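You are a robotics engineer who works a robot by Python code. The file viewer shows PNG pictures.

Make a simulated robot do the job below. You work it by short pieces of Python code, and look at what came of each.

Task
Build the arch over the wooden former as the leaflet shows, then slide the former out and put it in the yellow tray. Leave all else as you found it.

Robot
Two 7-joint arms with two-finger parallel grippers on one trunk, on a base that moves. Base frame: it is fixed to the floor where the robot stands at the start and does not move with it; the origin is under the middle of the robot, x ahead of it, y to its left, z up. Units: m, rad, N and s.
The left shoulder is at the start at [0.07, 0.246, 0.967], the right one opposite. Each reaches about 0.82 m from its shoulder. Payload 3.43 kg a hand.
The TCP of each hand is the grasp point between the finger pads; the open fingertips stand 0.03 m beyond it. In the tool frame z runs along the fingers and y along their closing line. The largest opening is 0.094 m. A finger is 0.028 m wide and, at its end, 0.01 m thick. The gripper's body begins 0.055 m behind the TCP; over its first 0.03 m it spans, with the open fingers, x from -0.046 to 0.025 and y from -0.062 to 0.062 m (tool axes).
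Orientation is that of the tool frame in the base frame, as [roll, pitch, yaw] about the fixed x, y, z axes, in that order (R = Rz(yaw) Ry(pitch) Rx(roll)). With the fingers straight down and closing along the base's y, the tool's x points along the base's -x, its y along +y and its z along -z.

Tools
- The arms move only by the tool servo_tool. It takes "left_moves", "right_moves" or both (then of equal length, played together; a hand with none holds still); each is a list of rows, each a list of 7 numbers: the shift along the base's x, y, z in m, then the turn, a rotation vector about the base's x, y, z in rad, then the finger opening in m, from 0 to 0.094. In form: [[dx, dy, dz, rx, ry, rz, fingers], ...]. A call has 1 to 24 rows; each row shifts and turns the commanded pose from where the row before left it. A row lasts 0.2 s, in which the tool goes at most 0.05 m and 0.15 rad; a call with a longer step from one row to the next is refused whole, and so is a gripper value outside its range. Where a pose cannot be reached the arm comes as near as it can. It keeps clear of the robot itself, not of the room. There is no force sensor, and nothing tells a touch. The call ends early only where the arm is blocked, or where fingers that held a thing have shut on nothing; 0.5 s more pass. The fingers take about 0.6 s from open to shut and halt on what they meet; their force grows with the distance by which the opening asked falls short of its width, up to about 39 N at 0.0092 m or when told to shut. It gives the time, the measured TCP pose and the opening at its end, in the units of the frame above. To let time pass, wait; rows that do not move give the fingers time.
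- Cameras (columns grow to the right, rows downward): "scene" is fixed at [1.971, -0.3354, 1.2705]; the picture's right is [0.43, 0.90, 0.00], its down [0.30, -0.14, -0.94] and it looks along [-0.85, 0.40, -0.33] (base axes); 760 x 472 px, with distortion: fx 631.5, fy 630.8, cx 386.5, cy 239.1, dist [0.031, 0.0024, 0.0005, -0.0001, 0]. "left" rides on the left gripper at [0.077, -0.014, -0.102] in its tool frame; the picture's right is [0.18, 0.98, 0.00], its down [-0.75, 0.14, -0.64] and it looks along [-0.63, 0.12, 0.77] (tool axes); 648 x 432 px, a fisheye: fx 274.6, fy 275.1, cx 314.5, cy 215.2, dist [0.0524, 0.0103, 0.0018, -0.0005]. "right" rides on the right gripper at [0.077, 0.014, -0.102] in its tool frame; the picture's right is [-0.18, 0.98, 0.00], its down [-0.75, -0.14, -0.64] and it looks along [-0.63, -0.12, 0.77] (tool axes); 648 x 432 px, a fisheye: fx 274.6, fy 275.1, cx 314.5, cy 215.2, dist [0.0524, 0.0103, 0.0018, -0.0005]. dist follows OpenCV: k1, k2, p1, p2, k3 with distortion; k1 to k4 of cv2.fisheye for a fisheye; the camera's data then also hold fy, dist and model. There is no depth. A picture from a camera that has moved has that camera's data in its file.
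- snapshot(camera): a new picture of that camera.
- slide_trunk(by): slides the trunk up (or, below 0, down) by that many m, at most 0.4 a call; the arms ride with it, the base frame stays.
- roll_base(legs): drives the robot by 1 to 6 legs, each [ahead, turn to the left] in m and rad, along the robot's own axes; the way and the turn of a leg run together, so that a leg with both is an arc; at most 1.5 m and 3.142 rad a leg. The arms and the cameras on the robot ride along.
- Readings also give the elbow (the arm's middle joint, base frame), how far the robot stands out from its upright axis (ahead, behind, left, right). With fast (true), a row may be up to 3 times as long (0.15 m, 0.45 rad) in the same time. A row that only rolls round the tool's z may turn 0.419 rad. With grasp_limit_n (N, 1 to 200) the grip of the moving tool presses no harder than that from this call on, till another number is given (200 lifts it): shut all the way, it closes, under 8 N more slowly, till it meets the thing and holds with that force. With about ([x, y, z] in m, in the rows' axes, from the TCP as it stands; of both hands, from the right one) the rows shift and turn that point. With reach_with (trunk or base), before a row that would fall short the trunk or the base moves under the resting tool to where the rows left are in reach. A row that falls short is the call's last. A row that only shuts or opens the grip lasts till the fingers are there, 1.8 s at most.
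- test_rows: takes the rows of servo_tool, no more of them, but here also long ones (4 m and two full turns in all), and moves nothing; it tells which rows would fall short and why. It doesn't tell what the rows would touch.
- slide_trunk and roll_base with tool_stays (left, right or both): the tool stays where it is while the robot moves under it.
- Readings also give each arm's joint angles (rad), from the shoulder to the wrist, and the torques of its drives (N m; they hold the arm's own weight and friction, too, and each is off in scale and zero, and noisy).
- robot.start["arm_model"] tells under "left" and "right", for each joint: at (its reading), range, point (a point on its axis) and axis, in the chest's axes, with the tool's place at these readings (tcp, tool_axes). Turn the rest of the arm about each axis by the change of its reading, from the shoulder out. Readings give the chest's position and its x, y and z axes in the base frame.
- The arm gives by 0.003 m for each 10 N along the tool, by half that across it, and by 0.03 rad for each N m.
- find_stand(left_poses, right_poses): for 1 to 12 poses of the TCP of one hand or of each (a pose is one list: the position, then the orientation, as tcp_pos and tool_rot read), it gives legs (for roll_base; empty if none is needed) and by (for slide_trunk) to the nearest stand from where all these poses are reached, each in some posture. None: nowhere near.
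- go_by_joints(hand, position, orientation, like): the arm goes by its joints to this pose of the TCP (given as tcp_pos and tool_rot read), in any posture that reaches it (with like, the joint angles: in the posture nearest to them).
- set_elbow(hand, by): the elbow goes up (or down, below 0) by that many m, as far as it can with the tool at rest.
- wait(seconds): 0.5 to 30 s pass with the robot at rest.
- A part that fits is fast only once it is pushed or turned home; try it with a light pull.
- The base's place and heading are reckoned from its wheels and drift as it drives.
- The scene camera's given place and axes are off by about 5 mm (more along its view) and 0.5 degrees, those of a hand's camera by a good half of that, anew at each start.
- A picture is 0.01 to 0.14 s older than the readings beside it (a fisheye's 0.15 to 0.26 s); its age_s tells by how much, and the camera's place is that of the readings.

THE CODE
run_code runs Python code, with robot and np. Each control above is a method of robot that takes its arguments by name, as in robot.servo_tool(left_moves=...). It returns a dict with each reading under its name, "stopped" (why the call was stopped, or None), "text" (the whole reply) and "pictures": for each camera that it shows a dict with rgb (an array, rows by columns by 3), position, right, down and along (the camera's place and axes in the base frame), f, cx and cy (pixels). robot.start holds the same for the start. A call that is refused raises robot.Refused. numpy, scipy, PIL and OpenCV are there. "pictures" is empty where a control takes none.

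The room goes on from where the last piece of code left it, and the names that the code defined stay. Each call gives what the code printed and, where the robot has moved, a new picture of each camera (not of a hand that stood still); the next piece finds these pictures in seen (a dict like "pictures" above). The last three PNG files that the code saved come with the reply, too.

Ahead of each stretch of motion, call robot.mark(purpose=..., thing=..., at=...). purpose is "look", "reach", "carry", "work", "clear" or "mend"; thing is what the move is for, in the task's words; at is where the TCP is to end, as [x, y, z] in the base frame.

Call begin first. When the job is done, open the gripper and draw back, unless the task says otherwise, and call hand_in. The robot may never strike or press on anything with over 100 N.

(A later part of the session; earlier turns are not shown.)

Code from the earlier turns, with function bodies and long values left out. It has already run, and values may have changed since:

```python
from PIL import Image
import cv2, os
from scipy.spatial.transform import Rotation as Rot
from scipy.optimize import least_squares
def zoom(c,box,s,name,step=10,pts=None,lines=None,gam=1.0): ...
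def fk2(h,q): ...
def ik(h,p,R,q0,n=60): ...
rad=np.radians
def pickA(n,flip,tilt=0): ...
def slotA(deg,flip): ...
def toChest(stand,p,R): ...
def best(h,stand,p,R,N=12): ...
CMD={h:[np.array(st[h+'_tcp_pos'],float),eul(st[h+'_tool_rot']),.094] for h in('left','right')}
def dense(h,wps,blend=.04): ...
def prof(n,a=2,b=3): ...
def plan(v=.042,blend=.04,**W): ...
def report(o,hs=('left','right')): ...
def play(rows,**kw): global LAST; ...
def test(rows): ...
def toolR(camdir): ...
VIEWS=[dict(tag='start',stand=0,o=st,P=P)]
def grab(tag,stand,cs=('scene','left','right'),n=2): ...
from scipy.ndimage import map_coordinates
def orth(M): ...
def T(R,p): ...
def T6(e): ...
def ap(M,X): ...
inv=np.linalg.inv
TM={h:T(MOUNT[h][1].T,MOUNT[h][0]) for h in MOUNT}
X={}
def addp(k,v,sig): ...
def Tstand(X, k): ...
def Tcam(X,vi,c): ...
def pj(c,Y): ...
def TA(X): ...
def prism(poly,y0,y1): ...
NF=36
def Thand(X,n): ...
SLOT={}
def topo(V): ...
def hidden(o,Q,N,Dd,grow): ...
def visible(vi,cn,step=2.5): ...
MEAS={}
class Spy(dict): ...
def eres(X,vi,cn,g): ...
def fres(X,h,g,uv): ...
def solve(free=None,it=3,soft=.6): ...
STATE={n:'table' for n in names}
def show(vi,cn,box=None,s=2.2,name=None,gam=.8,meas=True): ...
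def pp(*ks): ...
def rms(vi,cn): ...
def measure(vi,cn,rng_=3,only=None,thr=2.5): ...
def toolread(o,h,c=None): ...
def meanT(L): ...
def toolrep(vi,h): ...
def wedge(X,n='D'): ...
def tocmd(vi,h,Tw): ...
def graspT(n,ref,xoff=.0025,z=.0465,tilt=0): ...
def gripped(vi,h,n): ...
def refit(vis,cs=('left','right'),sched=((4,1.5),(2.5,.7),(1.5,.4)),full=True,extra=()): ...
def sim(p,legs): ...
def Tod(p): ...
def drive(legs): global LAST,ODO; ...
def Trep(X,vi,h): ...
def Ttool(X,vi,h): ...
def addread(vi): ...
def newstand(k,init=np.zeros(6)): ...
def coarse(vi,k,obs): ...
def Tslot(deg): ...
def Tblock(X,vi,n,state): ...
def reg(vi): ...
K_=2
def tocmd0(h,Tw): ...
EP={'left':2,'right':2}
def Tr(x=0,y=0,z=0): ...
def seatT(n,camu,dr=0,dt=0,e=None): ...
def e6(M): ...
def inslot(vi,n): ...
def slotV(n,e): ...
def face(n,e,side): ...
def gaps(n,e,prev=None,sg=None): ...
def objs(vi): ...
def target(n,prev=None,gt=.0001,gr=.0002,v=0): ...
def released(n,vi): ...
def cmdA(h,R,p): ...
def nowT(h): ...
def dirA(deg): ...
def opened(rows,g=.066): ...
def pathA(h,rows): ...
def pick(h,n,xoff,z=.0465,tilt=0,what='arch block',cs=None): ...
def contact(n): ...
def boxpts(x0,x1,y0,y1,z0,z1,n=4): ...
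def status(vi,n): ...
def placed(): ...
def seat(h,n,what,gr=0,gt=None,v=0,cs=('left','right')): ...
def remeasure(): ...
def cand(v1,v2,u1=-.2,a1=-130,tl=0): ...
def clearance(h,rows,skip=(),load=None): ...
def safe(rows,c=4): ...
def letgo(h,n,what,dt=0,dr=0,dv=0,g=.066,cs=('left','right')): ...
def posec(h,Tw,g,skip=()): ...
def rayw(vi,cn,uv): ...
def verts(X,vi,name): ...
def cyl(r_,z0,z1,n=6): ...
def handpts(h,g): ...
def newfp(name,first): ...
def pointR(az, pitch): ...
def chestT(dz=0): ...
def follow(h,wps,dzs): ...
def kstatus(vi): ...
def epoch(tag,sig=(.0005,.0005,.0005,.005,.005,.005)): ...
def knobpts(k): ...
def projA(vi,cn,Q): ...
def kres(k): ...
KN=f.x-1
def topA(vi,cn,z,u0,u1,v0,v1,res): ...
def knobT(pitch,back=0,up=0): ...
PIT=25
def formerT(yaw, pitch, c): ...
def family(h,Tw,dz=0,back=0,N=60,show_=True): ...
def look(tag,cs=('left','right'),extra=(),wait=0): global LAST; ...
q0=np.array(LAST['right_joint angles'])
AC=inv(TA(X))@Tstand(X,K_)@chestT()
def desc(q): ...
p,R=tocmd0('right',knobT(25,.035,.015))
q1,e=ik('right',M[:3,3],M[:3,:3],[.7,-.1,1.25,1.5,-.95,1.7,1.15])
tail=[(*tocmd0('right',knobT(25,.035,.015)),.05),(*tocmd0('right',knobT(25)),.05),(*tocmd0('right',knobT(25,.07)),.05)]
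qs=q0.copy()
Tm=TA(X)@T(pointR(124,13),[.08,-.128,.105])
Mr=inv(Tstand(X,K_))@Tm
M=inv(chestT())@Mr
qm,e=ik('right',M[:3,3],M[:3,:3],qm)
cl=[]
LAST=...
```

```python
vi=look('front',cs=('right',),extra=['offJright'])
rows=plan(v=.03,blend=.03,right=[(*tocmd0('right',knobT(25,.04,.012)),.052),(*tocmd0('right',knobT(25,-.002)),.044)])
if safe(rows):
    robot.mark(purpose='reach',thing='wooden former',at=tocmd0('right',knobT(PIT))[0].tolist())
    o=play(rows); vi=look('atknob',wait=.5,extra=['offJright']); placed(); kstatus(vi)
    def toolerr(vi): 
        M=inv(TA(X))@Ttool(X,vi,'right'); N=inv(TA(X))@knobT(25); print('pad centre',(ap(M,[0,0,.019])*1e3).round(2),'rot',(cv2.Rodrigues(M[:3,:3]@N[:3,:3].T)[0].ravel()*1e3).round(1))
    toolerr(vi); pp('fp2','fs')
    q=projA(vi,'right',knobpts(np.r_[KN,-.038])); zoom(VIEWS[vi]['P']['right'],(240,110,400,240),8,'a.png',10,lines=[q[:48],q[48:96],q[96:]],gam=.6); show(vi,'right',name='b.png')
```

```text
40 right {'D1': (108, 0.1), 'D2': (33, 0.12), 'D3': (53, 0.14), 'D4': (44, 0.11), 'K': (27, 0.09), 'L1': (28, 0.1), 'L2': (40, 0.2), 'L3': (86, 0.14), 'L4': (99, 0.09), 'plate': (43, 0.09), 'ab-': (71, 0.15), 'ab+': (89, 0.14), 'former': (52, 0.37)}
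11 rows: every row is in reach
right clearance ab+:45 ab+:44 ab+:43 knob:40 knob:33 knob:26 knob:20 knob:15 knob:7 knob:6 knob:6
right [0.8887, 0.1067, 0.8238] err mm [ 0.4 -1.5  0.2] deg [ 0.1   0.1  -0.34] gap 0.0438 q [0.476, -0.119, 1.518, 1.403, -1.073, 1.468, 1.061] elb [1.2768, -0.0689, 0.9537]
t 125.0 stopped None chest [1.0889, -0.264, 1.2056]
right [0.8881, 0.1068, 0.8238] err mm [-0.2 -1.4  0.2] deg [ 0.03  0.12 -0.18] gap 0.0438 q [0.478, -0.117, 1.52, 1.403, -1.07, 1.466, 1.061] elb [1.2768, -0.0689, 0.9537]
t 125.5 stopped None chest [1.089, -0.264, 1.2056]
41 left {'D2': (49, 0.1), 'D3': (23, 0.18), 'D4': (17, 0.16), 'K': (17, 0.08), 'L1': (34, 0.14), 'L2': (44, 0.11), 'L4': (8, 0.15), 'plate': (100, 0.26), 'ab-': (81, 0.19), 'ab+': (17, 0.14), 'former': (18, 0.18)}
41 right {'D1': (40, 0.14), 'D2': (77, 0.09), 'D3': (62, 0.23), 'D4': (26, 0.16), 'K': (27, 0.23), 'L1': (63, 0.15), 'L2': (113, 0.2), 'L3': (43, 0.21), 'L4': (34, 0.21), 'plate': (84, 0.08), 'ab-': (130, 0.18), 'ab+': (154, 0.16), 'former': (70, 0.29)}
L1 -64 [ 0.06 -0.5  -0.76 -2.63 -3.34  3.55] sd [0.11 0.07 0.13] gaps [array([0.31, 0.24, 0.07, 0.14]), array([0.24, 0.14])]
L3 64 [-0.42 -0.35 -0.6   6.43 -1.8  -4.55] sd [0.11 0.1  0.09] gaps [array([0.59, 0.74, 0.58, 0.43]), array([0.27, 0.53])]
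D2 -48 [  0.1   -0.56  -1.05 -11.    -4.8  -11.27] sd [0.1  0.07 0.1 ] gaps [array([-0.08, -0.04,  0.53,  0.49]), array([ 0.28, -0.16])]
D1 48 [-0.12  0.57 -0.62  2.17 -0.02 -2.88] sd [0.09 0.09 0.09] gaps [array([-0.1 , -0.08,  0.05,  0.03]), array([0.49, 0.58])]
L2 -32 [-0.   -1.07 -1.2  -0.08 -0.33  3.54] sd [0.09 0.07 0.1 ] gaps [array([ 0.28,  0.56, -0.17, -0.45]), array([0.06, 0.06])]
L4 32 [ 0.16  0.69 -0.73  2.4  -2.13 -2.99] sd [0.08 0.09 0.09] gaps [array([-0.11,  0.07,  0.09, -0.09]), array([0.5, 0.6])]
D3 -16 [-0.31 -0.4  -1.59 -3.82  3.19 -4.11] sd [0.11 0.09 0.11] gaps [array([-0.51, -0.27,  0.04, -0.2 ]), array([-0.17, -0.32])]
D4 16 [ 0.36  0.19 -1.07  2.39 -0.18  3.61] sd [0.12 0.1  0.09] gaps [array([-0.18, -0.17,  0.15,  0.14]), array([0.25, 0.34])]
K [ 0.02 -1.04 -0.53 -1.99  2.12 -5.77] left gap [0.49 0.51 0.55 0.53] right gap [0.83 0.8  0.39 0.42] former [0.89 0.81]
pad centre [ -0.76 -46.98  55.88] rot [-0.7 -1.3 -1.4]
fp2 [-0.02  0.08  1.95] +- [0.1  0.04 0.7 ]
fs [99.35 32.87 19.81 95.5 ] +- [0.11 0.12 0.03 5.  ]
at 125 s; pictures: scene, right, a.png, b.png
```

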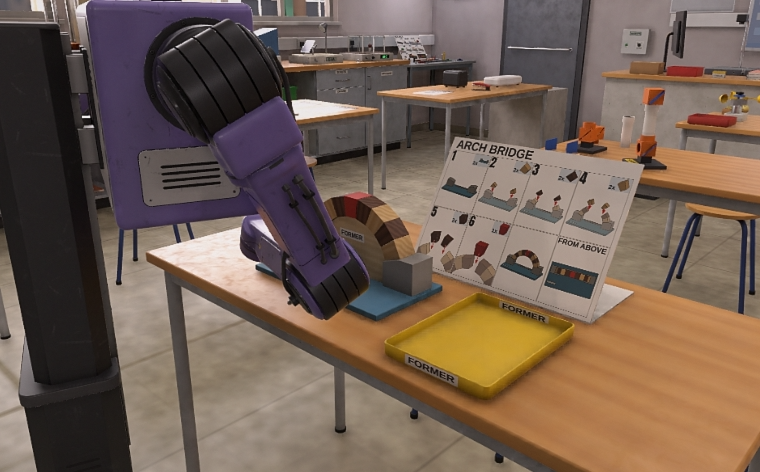

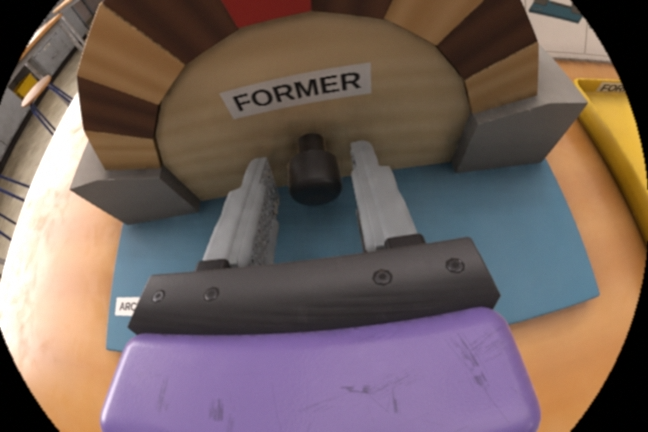

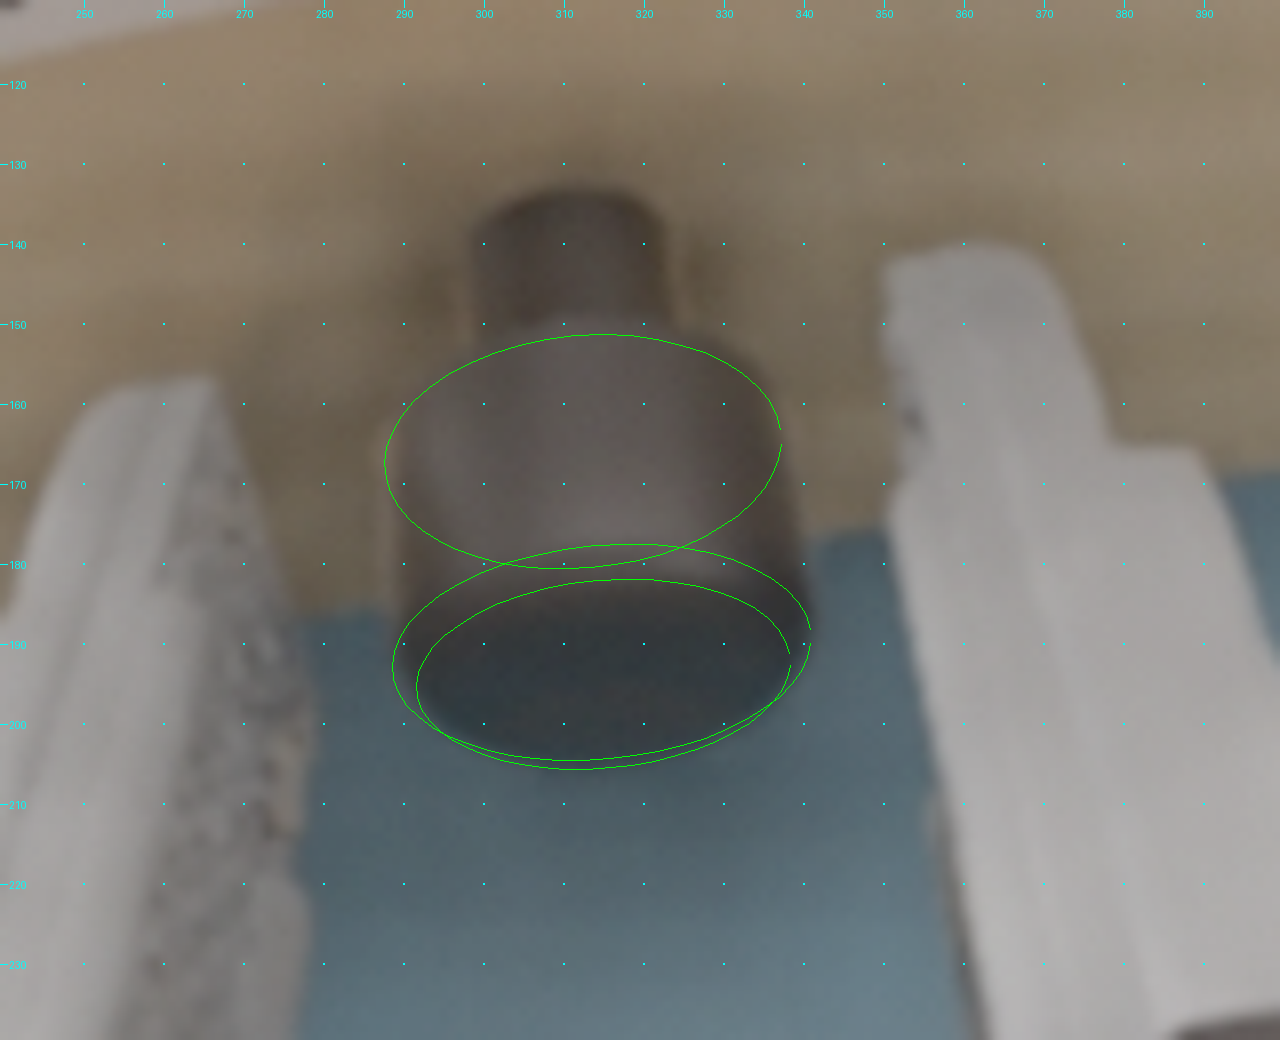

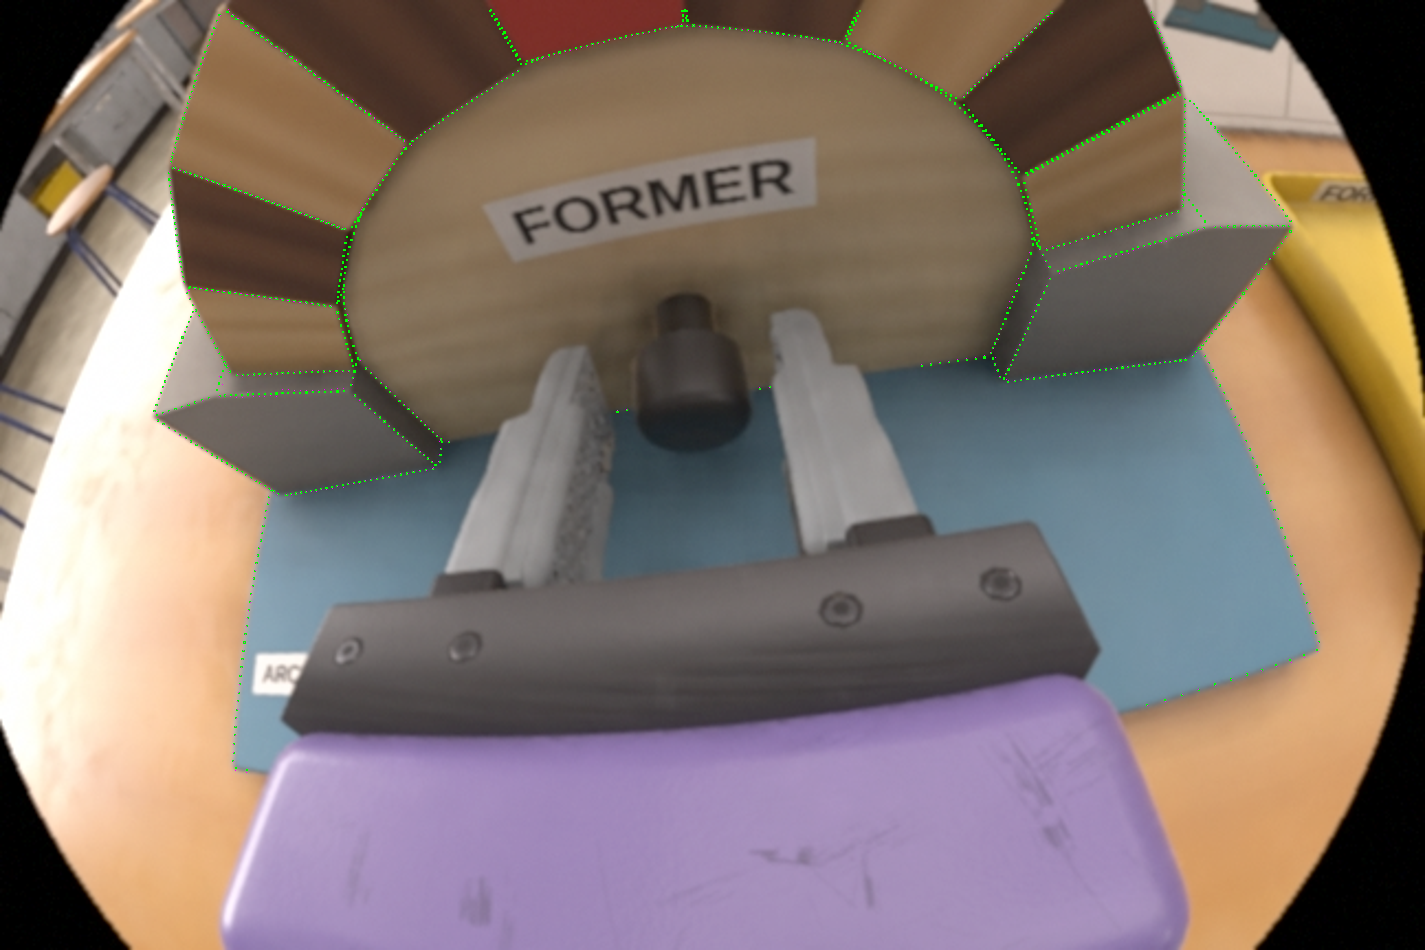

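```python
RA=(inv(Tstand(X,K_))@TA(X))[:3,:3]
def rowA(du,dv,dz,g=0): return [*(RA@np.array([du,dv,dz])*1e-3),0,0,0,g]
robot.mark(purpose='reach',thing='wooden former',at=tocmd0('right',knobT(PIT))[0].tolist())
o=play({'right':np.array([rowA(.6,-.5,0,.036),rowA(0,0,0,.036),rowA(0,0,0,0)])},grasp_limit_n=35)
MEAS.pop((41,'left')); MEAS.pop((38,'right'))
def fpnew(name,dv): addp(name,X[STATE['fp']]+[0,dv,0],[.001,.002,.02]); STATE['fp']=name
fpnew('fp3',0); vi=look('gripknob',cs=('right',),extra=['fp3']); toolerr(vi); pp('fp3'); print(VIEWS[41]['o']['right_joint torques'],LAST['right_joint torques'])
show(vi,'right',name='b.png')
```

```text
right [0.8886, 0.1063, 0.8229] err mm [-0.4 -1.6 -0.7] deg [ 0.08  0.14 -0.23] gap 0.0271 q [0.476, -0.115, 1.52, 1.405, -1.07, 1.468, 1.061] elb [1.2768, -0.0689, 0.9537]
t 126.8 stopped None chest [1.0892, -0.2641, 1.2056]
42 right {'D1': (42, 0.09), 'D2': (76, 0.08), 'D3': (61, 0.18), 'D4': (26, 0.12), 'K': (28, 0.17), 'L1': (65, 0.11), 'L2': (111, 0.23), 'L3': (43, 0.17), 'L4': (36, 0.16), 'plate': (85, 0.07), 'ab-': (125, 0.12), 'ab+': (154, 0.19), 'former': (73, 0.17)}
pad centre [  0.19 -46.76  55.4 ] rot [-1.2 -1.7 -1.9]
fp3 [0.06 0.43 3.15] +- [0.14 0.13 1.65]
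[8.09, -9.14, 4.14, 6.79, -0.92, -0.53, 0.06] [7.68, -9.79, 3.82, 7.1, -0.89, -0.57, 0.05]
at 127 s; pictures: scene, right, b.png
```

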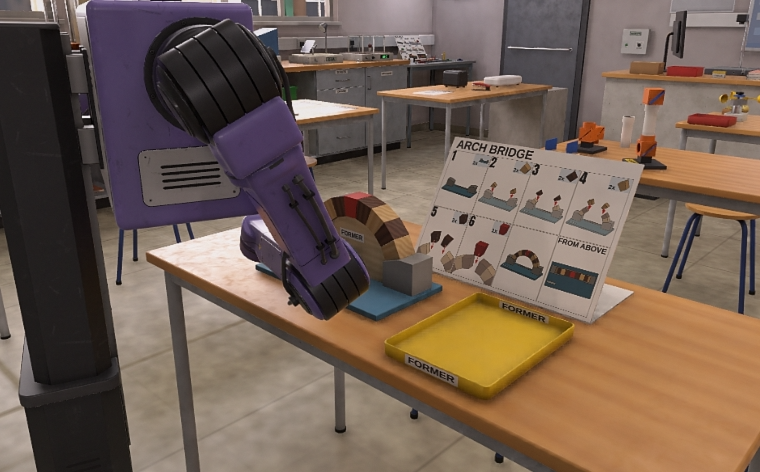

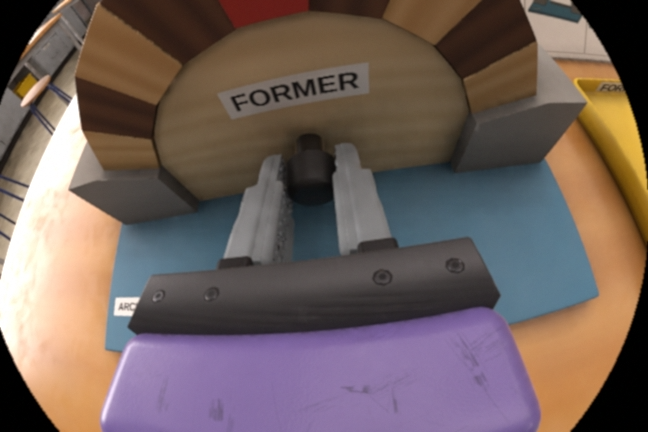

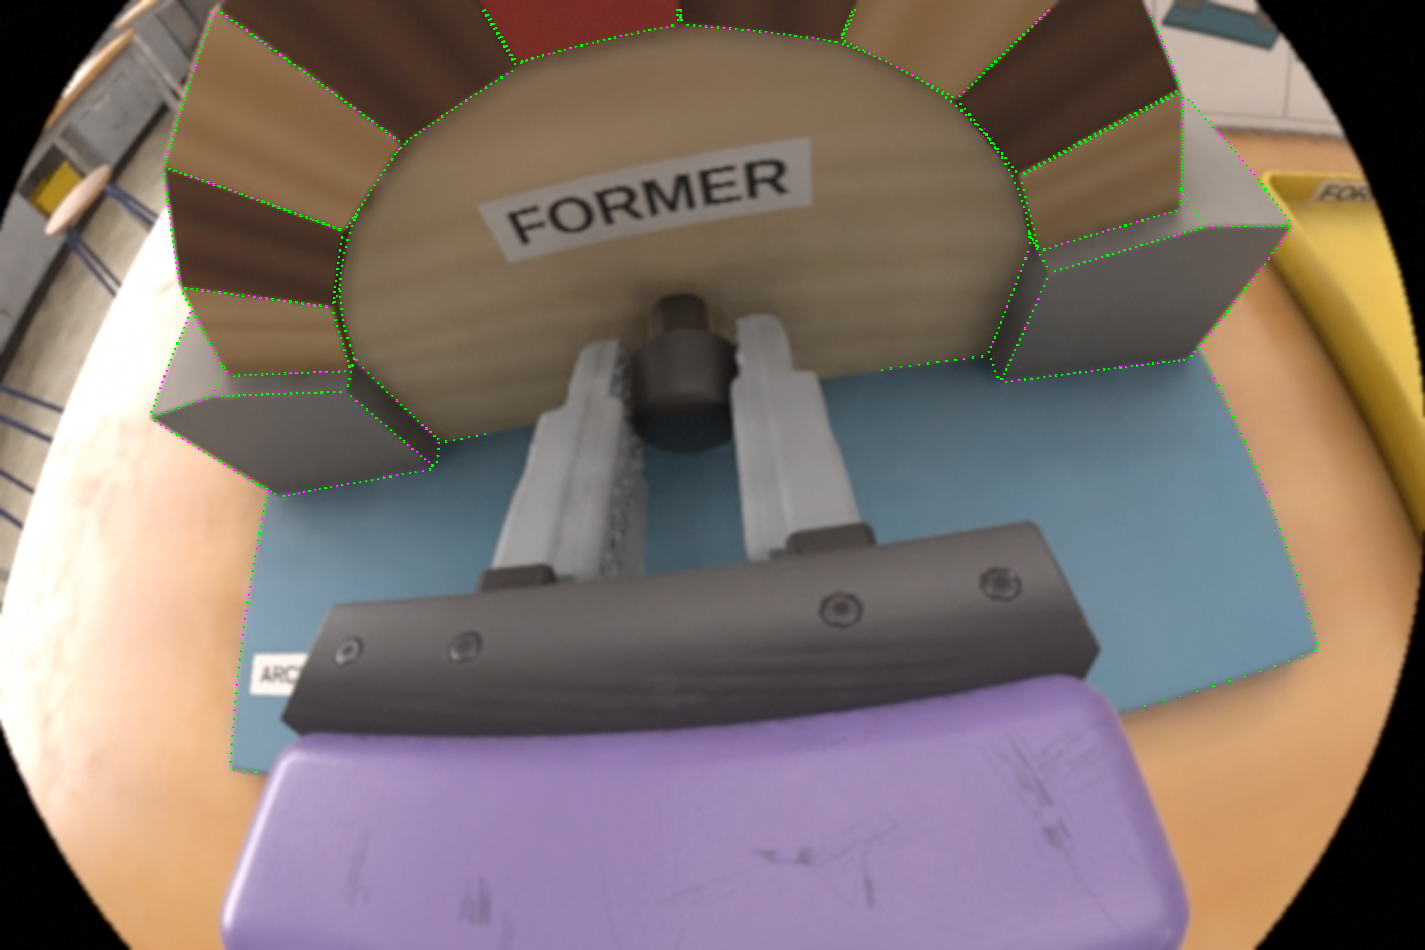

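```python
TFH=inv(Ttool(X,42,'right'))@TA(X)@T6([X['fp3'][0],X['fp3'][1],0,0,0,X['fp3'][2]]); KC=np.array([0,-.047,.0557])
def Tformer(X,vi): return Ttool(X,vi,'right')@TFH@Tr(*KC)@T6(X[VIEWS[vi]['state']['fp']])@Tr(*-KC)
def formerV(X):
    r_,zc,t,w=X['fs']; pt=X['plate'][3]; a=np.linspace(rad(18),rad(162),NF+1)
    return prism([(r_*np.cos(a[0]),pt)]+list(zip(r_*np.cos(a),zc+r_*np.sin(a)))+[(-r_*np.cos(a[0]),pt)],-t,t)
_v5=verts
def verts(X,vi,name):
    if name in('former','knob') and VIEWS[vi]['state'].get('fp','fp')[:2]=='fh':
        a=np.arange(8)*np.pi/4
        return ap(Tformer(X,vi),formerV(X) if name=='former' else prism(np.c_[.016*np.cos(a),.0557+.016*np.sin(a)],-.057,-.02))
    return _v5(X,vi,name)
def pulled(tag,cs=('left','right'),wait=0):
    old=STATE['fp']; before={n:X[STATE[n]].copy() for n in SLOT}; ks=epoch(tag,(.0004,.001,.0004,.008,.004,.008))
    addp('fh'+tag,X[old] if old[:2]=='fh' else np.zeros(6),[.0003,.0005,.0005,.02,.02,.005]); STATE['fp']='fh'+tag
    vi=look(tag,cs=cs,extra=ks+['fh'+tag],wait=wait); toolerr(vi); pp('fh'+tag)
    print('former in arch axes',(e6(inv(TA(X))@Tformer(X,vi)@Tr(0,0,.073))*1e3).round(2))
    for n in sorted(SLOT,key=SLOT.get): print(n,(X[STATE[n]]*1e3).round(1),'change',((X[STATE[n]]-before[n])[:3]*1e3).round(2))
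    print(LAST['right_joint torques']); return vi
robot.mark(purpose='work',thing='wooden former',at=(CMD['right'][0]+RA@[0,-.07,0]).tolist())
o=play({'right':np.array([rowA(0,-1,-.2),rowA(0,-2,-.2),rowA(0,-2,0),rowA(0,-2,0),rowA(0,-1,0)])})
vi=pulled('d')
show(vi,'right',name='b.png'); show(vi,'left',(200,60,400,220),6,name='a.png')
```

```text
right [0.8906, 0.1001, 0.8236] err mm [-1.1 -0.2  0.4] deg [ 0.11  0.08 -0.04] gap 0.027 q [0.473, -0.105, 1.508, 1.426, -1.084, 1.484, 1.058] elb [1.2823, -0.0724, 0.9511]
t 128.2 stopped None chest [1.0889, -0.2639, 1.2056]
43 left {'D2': (46, 0.12), 'D3': (31, 0.12), 'D4': (19, 0.07), 'K': (25, 0.07), 'L1': (30, 0.04), 'L2': (39, 0.09), 'L4': (8, 0.11), 'plate': (104, 0.3), 'ab-': (80, 0.13), 'ab+': (12, 0.12), 'former': (18, 0.41)}
43 right {'D1': (64, 0.08), 'D2': (75, 0.18), 'D3': (46, 0.17), 'D4': (26, 0.05), 'K': (27, 0.1), 'L1': (60, 0.12), 'L2': (92, 0.11), 'L3': (74, 0.21), 'L4': (29, 0.05), 'plate': (85, 0.08), 'ab-': (128, 0.09), 'ab+': (151, 0.13), 'former': (142, 0.2)}
pad centre [  0.39 -53.06  55.12] rot [-1.  -2.4 -0.7]
fhd [ 0.06 -0.06  0.16 12.67  3.6  -1.24] +- [0.21 0.2  0.2  3.22 3.71 1.8 ]
former in arch axes [ 0.37 -6.17 73.48 12.89  2.9   3.13]
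L1 [-0.  -0.5 -0.8 -1.3  2.2  1.2] change [ 0.    0.01 -0.07]
D2 [  0.1  -0.7  -1.2 -10.1  -4.  -16.7] change [ 0.03 -0.16 -0.11]
L2 [ 0.  -1.5 -1.3  0.6  1.  -2.1] change [ 0.04 -0.46 -0.13]
D3 [ 0.  -1.5 -1.4  5.2 -1.   3.2] change [ 0.3  -1.14  0.22]
K [ 0.3 -1.9 -1.1  0.4 -1.1 -5.6] change [ 0.16 -0.9  -0.47]
D4 [ 0.2 -0.9 -1.1  3.9  0.3 -1.9] change [-0.17 -1.15  0.07]
L4 [ 0.1  0.2 -0.9  7.5 -2.1 -2.5] change [-0.09 -0.46 -0.26]
D1 [-0.2  0.2 -0.7  3.3  0.1 -0.1] change [-0.11 -0.37 -0.06]
L3 [ -0.3  -0.3  -0.5   2.9   2.1 -13.5] change [0.02 0.05 0.03]
[5.76, -8.92, 2.92, 6.53, -0.6, -0.05, 0.11]
at 128 s; pictures: scene, right, b.png, a.png
```

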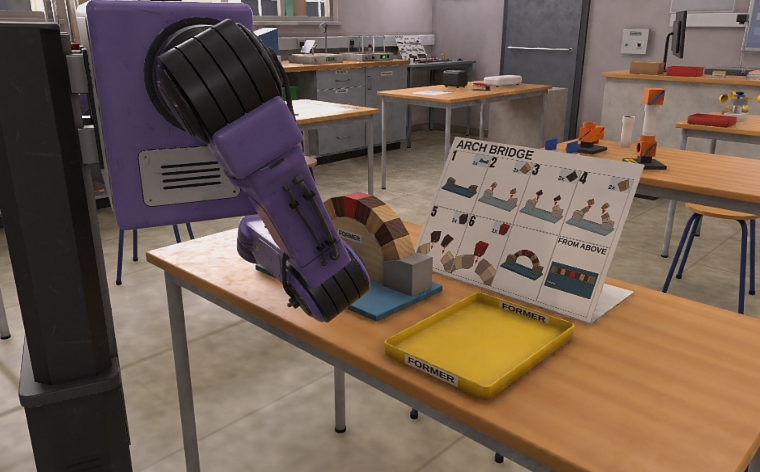

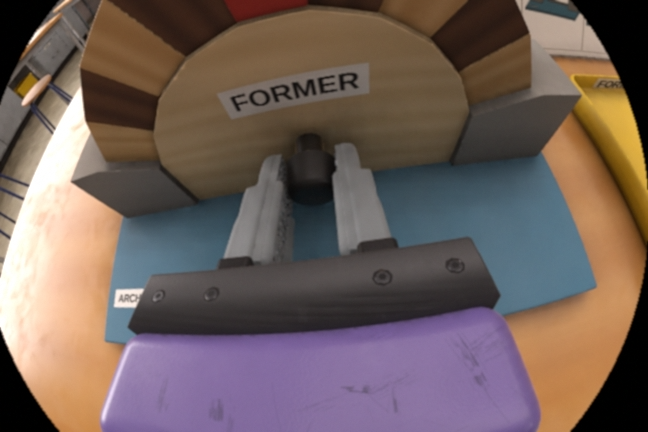

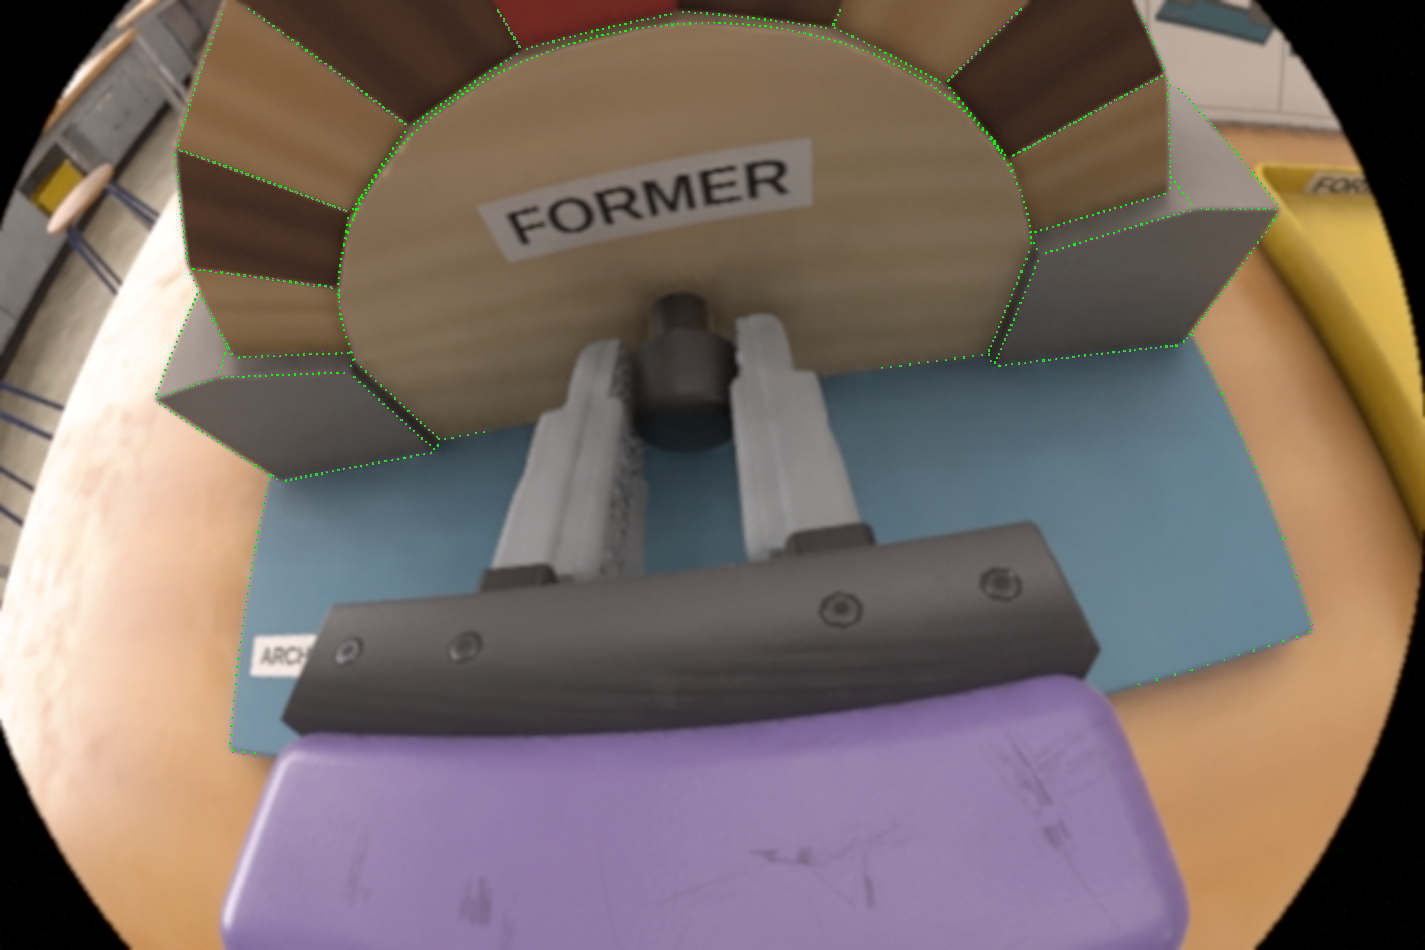

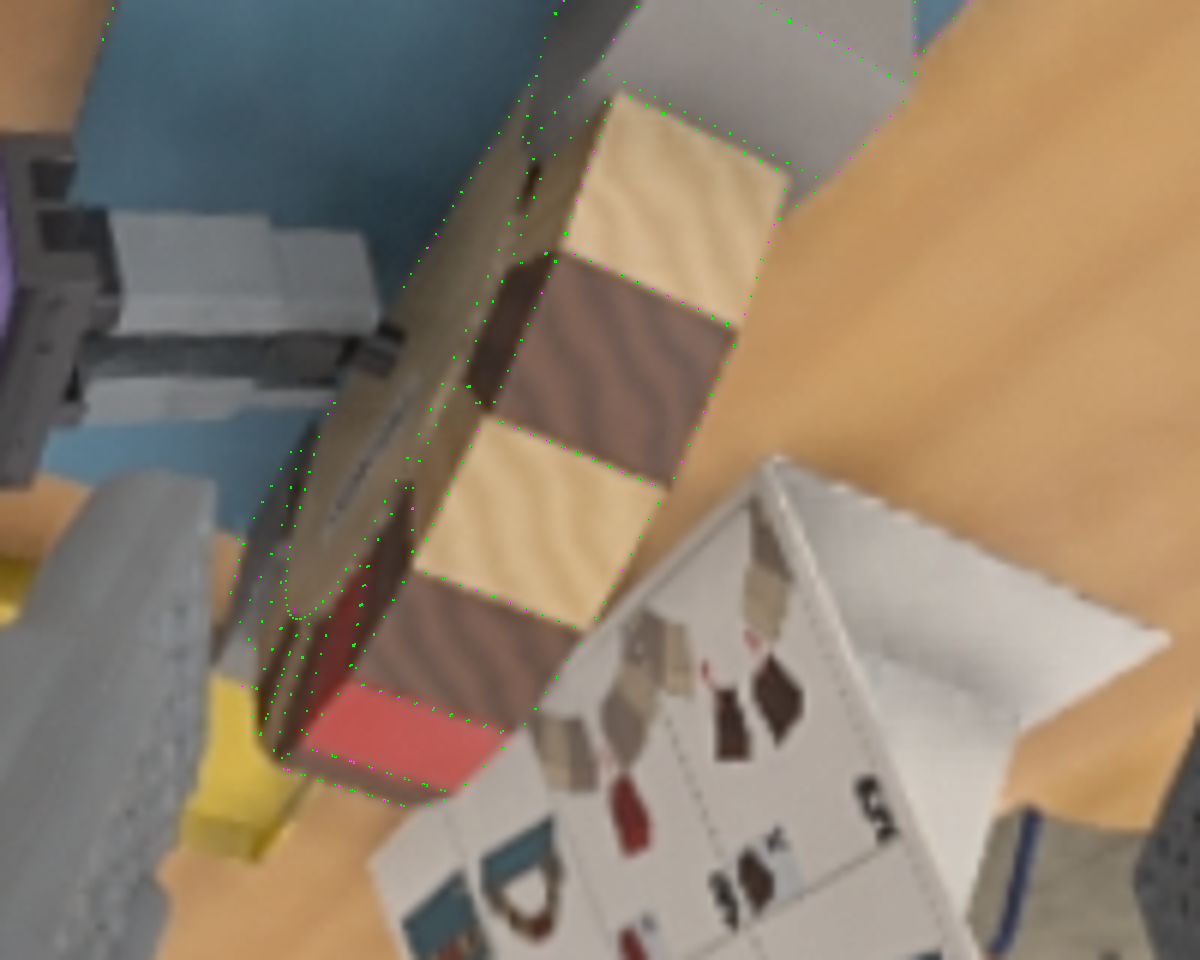

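```python
o=play({'right':np.array([rowA(0,-2,-.1),rowA(-.1,-2,-.1),rowA(-.1,-2,0),rowA(0,-2,0)])})
vi=pulled('e')
def shiftv(v0,v1,n):
    c=projA(v0,'left',slotV(n,X[VIEWS[v0]['state'][n]])[[2,3,6,7]]); m=np.zeros((432,648),np.uint8); cv2.fillConvexPoly(m,cv2.convexHull(c.astype(np.int32)),1); m=cv2.dilate(m,np.ones((5,5)))>0
    cc=slotV(n,X[VIEWS[v0]['state'][n]])[[2,3,6,7]].mean(0); d=projA(v0,'left',cc+[0,.001,0])[0]-projA(v0,'left',cc)[0]
    a=VIEWS[v0]['P']['left']['rgb'].astype(np.float32); b=VIEWS[v1]['P']['left']['rgb'].astype(np.float32); ss=np.arange(-8,2,.05)
    return round(ss[np.argmin([((cv2.warpAffine(a,np.float32([[1,0,d[0]*s],[0,1,d[1]*s]]),(648,432),flags=cv2.INTER_LANCZOS4)-b)[m]**2).mean() for s in ss])],2)
for v1 in(43,44): print(v1,[(n,shiftv(41,v1,n)) for n in('L1','D2','L2','D3','K')])
show(vi,'right',name='b.png')
```

```text
right [0.8935, 0.0921, 0.8231] err mm [-0.7 -0.6  0.1] deg [ 0.36  0.22 -0.28] gap 0.027 q [0.466, -0.094, 1.496, 1.443, -1.103, 1.501, 1.059] elb [1.2808, -0.0725, 0.9493]
t 129.5 stopped None chest [1.0888, -0.2637, 1.2056]
44 left {'D2': (48, 0.1), 'D3': (31, 0.1), 'D4': (18, 0.13), 'K': (23, 0.11), 'L1': (33, 0.12), 'L2': (42, 0.1), 'L4': (8, 0.08), 'plate': (105, 0.24), 'ab-': (77, 0.15), 'ab+': (8, 0.16), 'former': (53, 0.22)}
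44 right {'D1': (45, 0.07), 'D2': (44, 0.08), 'D3': (59, 0.07), 'D4': (13, 0.07), 'K': (32, 0.06), 'L1': (57, 0.17), 'L2': (91, 0.13), 'L3': (69, 0.13), 'L4': (30, 0.05), 'plate': (73, 0.11), 'ab-': (103, 0.14), 'ab+': (129, 0.1), 'former': (194, 0.46)}
pad centre [  0.2  -60.08  54.97] rot [ 2.6 -1.2 -2.1]
fhe [-0.01 -0.16  0.12 17.29 -2.06 -2.25] +- [0.18 0.18 0.2  2.79 2.94 1.6 ]
former in arch axes [  0.15 -13.43  73.67  21.08  -1.55   0.77]
L1 [ -0.5  -0.6  -0.8 -12.8   3.6  -8.5] change [-0.46 -0.13 -0.  ]
D2 [ -0.2  -1.5  -0.8 -20.5  -2.8  -9.6] change [-0.25 -0.8   0.41]
L2 [ -0.2  -3.9  -1.1   3.    2.6 -12.5] change [-0.24 -2.36  0.19]
D3 [-0.1 -4.7 -1.2 10.9 -0.9 -5.5] change [-0.08 -3.19  0.13]
K [ 0.2 -5.8 -1.2  5.2 -1.3 -4.2] change [-0.12 -3.91 -0.14]
D4 [ 0.4 -3.4 -1.3 11.9 -1.3 -1.4] change [ 0.19 -2.5  -0.19]
L4 [ 0.4 -2.  -0.8 12.1 -1.3 -0.2] change [ 0.29 -2.2   0.09]
D1 [-0.3 -0.5 -0.5  0.9 -2.  -0.6] change [-0.18 -0.7   0.17]
L3 [  0.1  -0.1  -0.4  -6.3   4.  -11.1] change [0.49 0.21 0.06]
[4.65, -7.18, 2.12, 6.21, -0.09, 0.15, 0.05]
43 [('L1', np.float64(-0.2)), ('D2', np.float64(-0.35)), ('L2', np.float64(-0.75)), ('D3', np.float64(-1.2)), ('K', np.float64(-1.2))]
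44 [('L1', np.float64(-0.0)), ('D2', np.float64(-0.95)), ('L2', np.float64(-3.1)), ('D3', np.float64(-4.05)), ('K', np.float64(-5.3))]
at 130 s; pictures: scene, right, b.png
```

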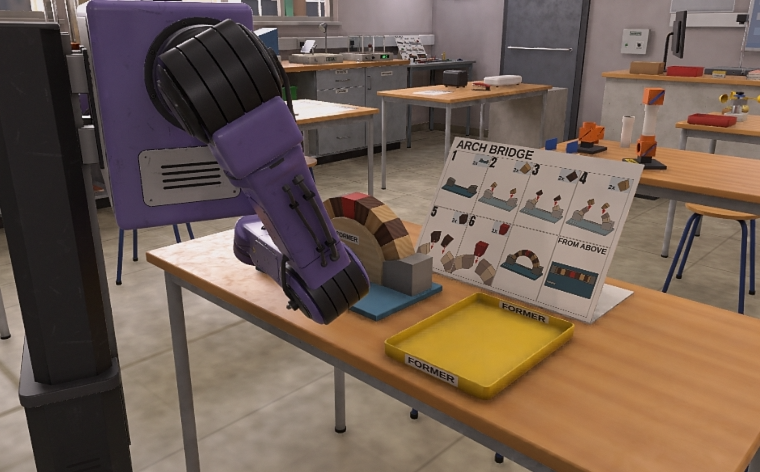

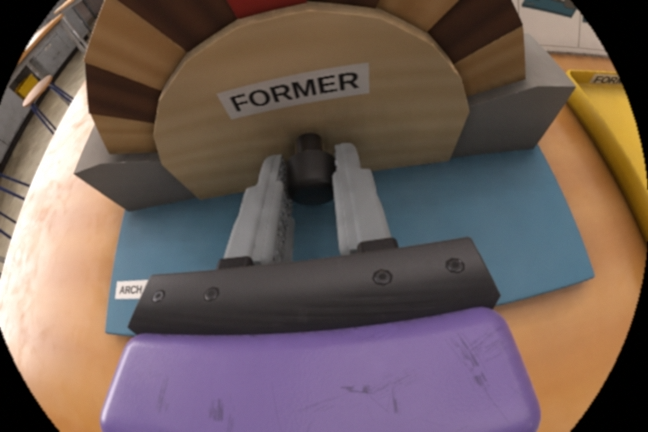

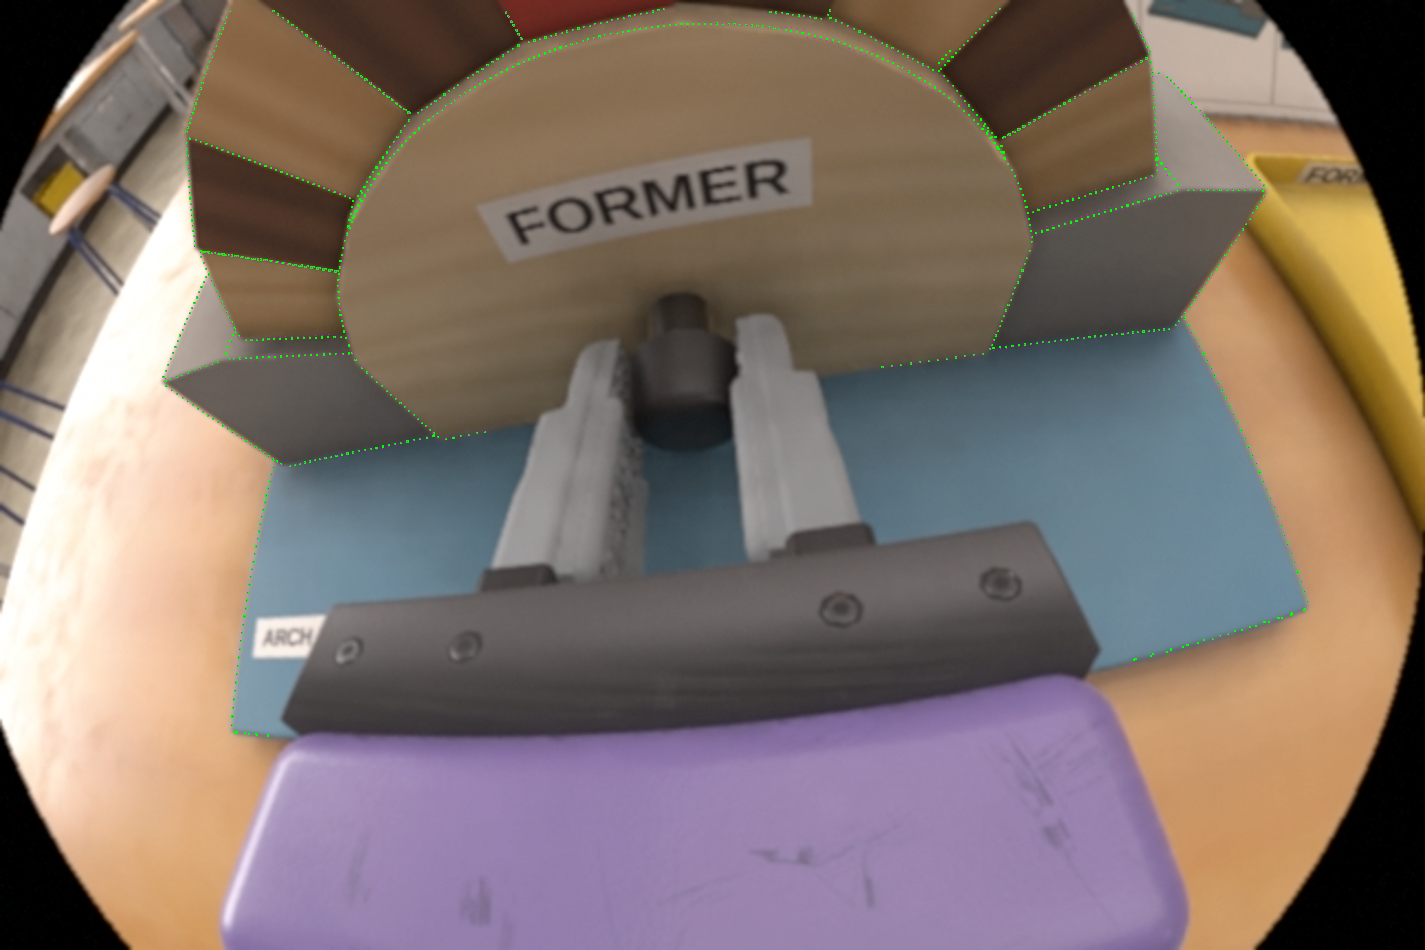

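```python
U,Z=np.meshgrid(np.arange(-.085,.085,.0007),np.arange(.024,.125,.0007)); m=(np.hypot(U,Z-.033)<.088)&~((np.abs(U)<.05)&(Z<.07)); FQ=np.c_[U[m],np.full(m.sum(),-.0198),Z[m]]
Tct=inv(TM['right']@T6(X['eright']))
def samp(vi,e):
    c=VIEWS[vi]['P']['right']
    if 'hp' not in c: g=np.log(c['rgb'].astype(np.float32).mean(2)+5); c['hp']=cv2.GaussianBlur(g,(0,0),.8)-cv2.GaussianBlur(g,(0,0),3)
    q=pj(c,ap(Tct@TFH@Tr(*KC)@T6(e)@Tr(*-KC),FQ)); return map_coordinates(c['hp'],q.T[::-1],order=3).astype(float)
def inhand(vi,ref=42):
    a=samp(ref,np.zeros(6)); f=least_squares(lambda e:samp(vi,np.array([0,0,0,e[0],e[1],0])*1e-3)-a,[1.,1.],diff_step=None,x_scale=1,jac=lambda e:np.array([(samp(vi,np.array([0,0,0,*(e+d),0])*1e-3)-samp(vi,np.array([0,0,0,*(e-d),0])*1e-3)) for d in np.eye(2)*.5]).T); return f.x
for i in(43,44): print(i,'in-hand tilt, roll mrad',inhand(i))
def wrench(o,o0):
    t,R,Pp,Aa=fk2('right',o['right_joint angles']); J=np.r_[np.cross(Aa,t-Pp).T,Aa.T]; d=np.array(o['right_joint torques'])-o0['right_joint torques']
    return AC[:3,:3]@np.linalg.lstsq(J[:3].T/np.array([.3,.3,.2,.2,.05,.05,.05])[:,None],d/np.array([.3,.3,.2,.2,.05,.05,.05]),rcond=None)[0]
for i in(42,43,44): print(i,'force by hand (u,v,z)',wrench(VIEWS[i]['o'],VIEWS[41]['o']))
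Image.fromarray(np.hstack([np.array(zoom(VIEWS[i]['P']['left'],(230,65,345,205),6,None,0,gam=.7)) for i in(41,44)])).save('a.png')
Image.fromarray(np.vstack([np.array(zoom(VIEWS[i]['P']['right'],(130,0,500,230),3.6,None,0,gam=.7)) for i in(42,44)])).save('b.png')
zoom(robot.snapshot(camera='scene')['pictures']['scene'],(320,180,450,310),9,'c.png',0,gam=.7)
```

```text
43 in-hand tilt, roll mrad [12.6453  2.1907]
44 in-hand tilt, roll mrad [12.398   0.4914]
42 force by hand (u,v,z) [-0.4432 -1.1489  0.4098]
43 force by hand (u,v,z) [ 1.9195 -5.456   0.0741]
44 force by hand (u,v,z) [ 2.094  -6.9517 -2.2417]
at 130 s; pictures: a.png, b.png, c.png
```

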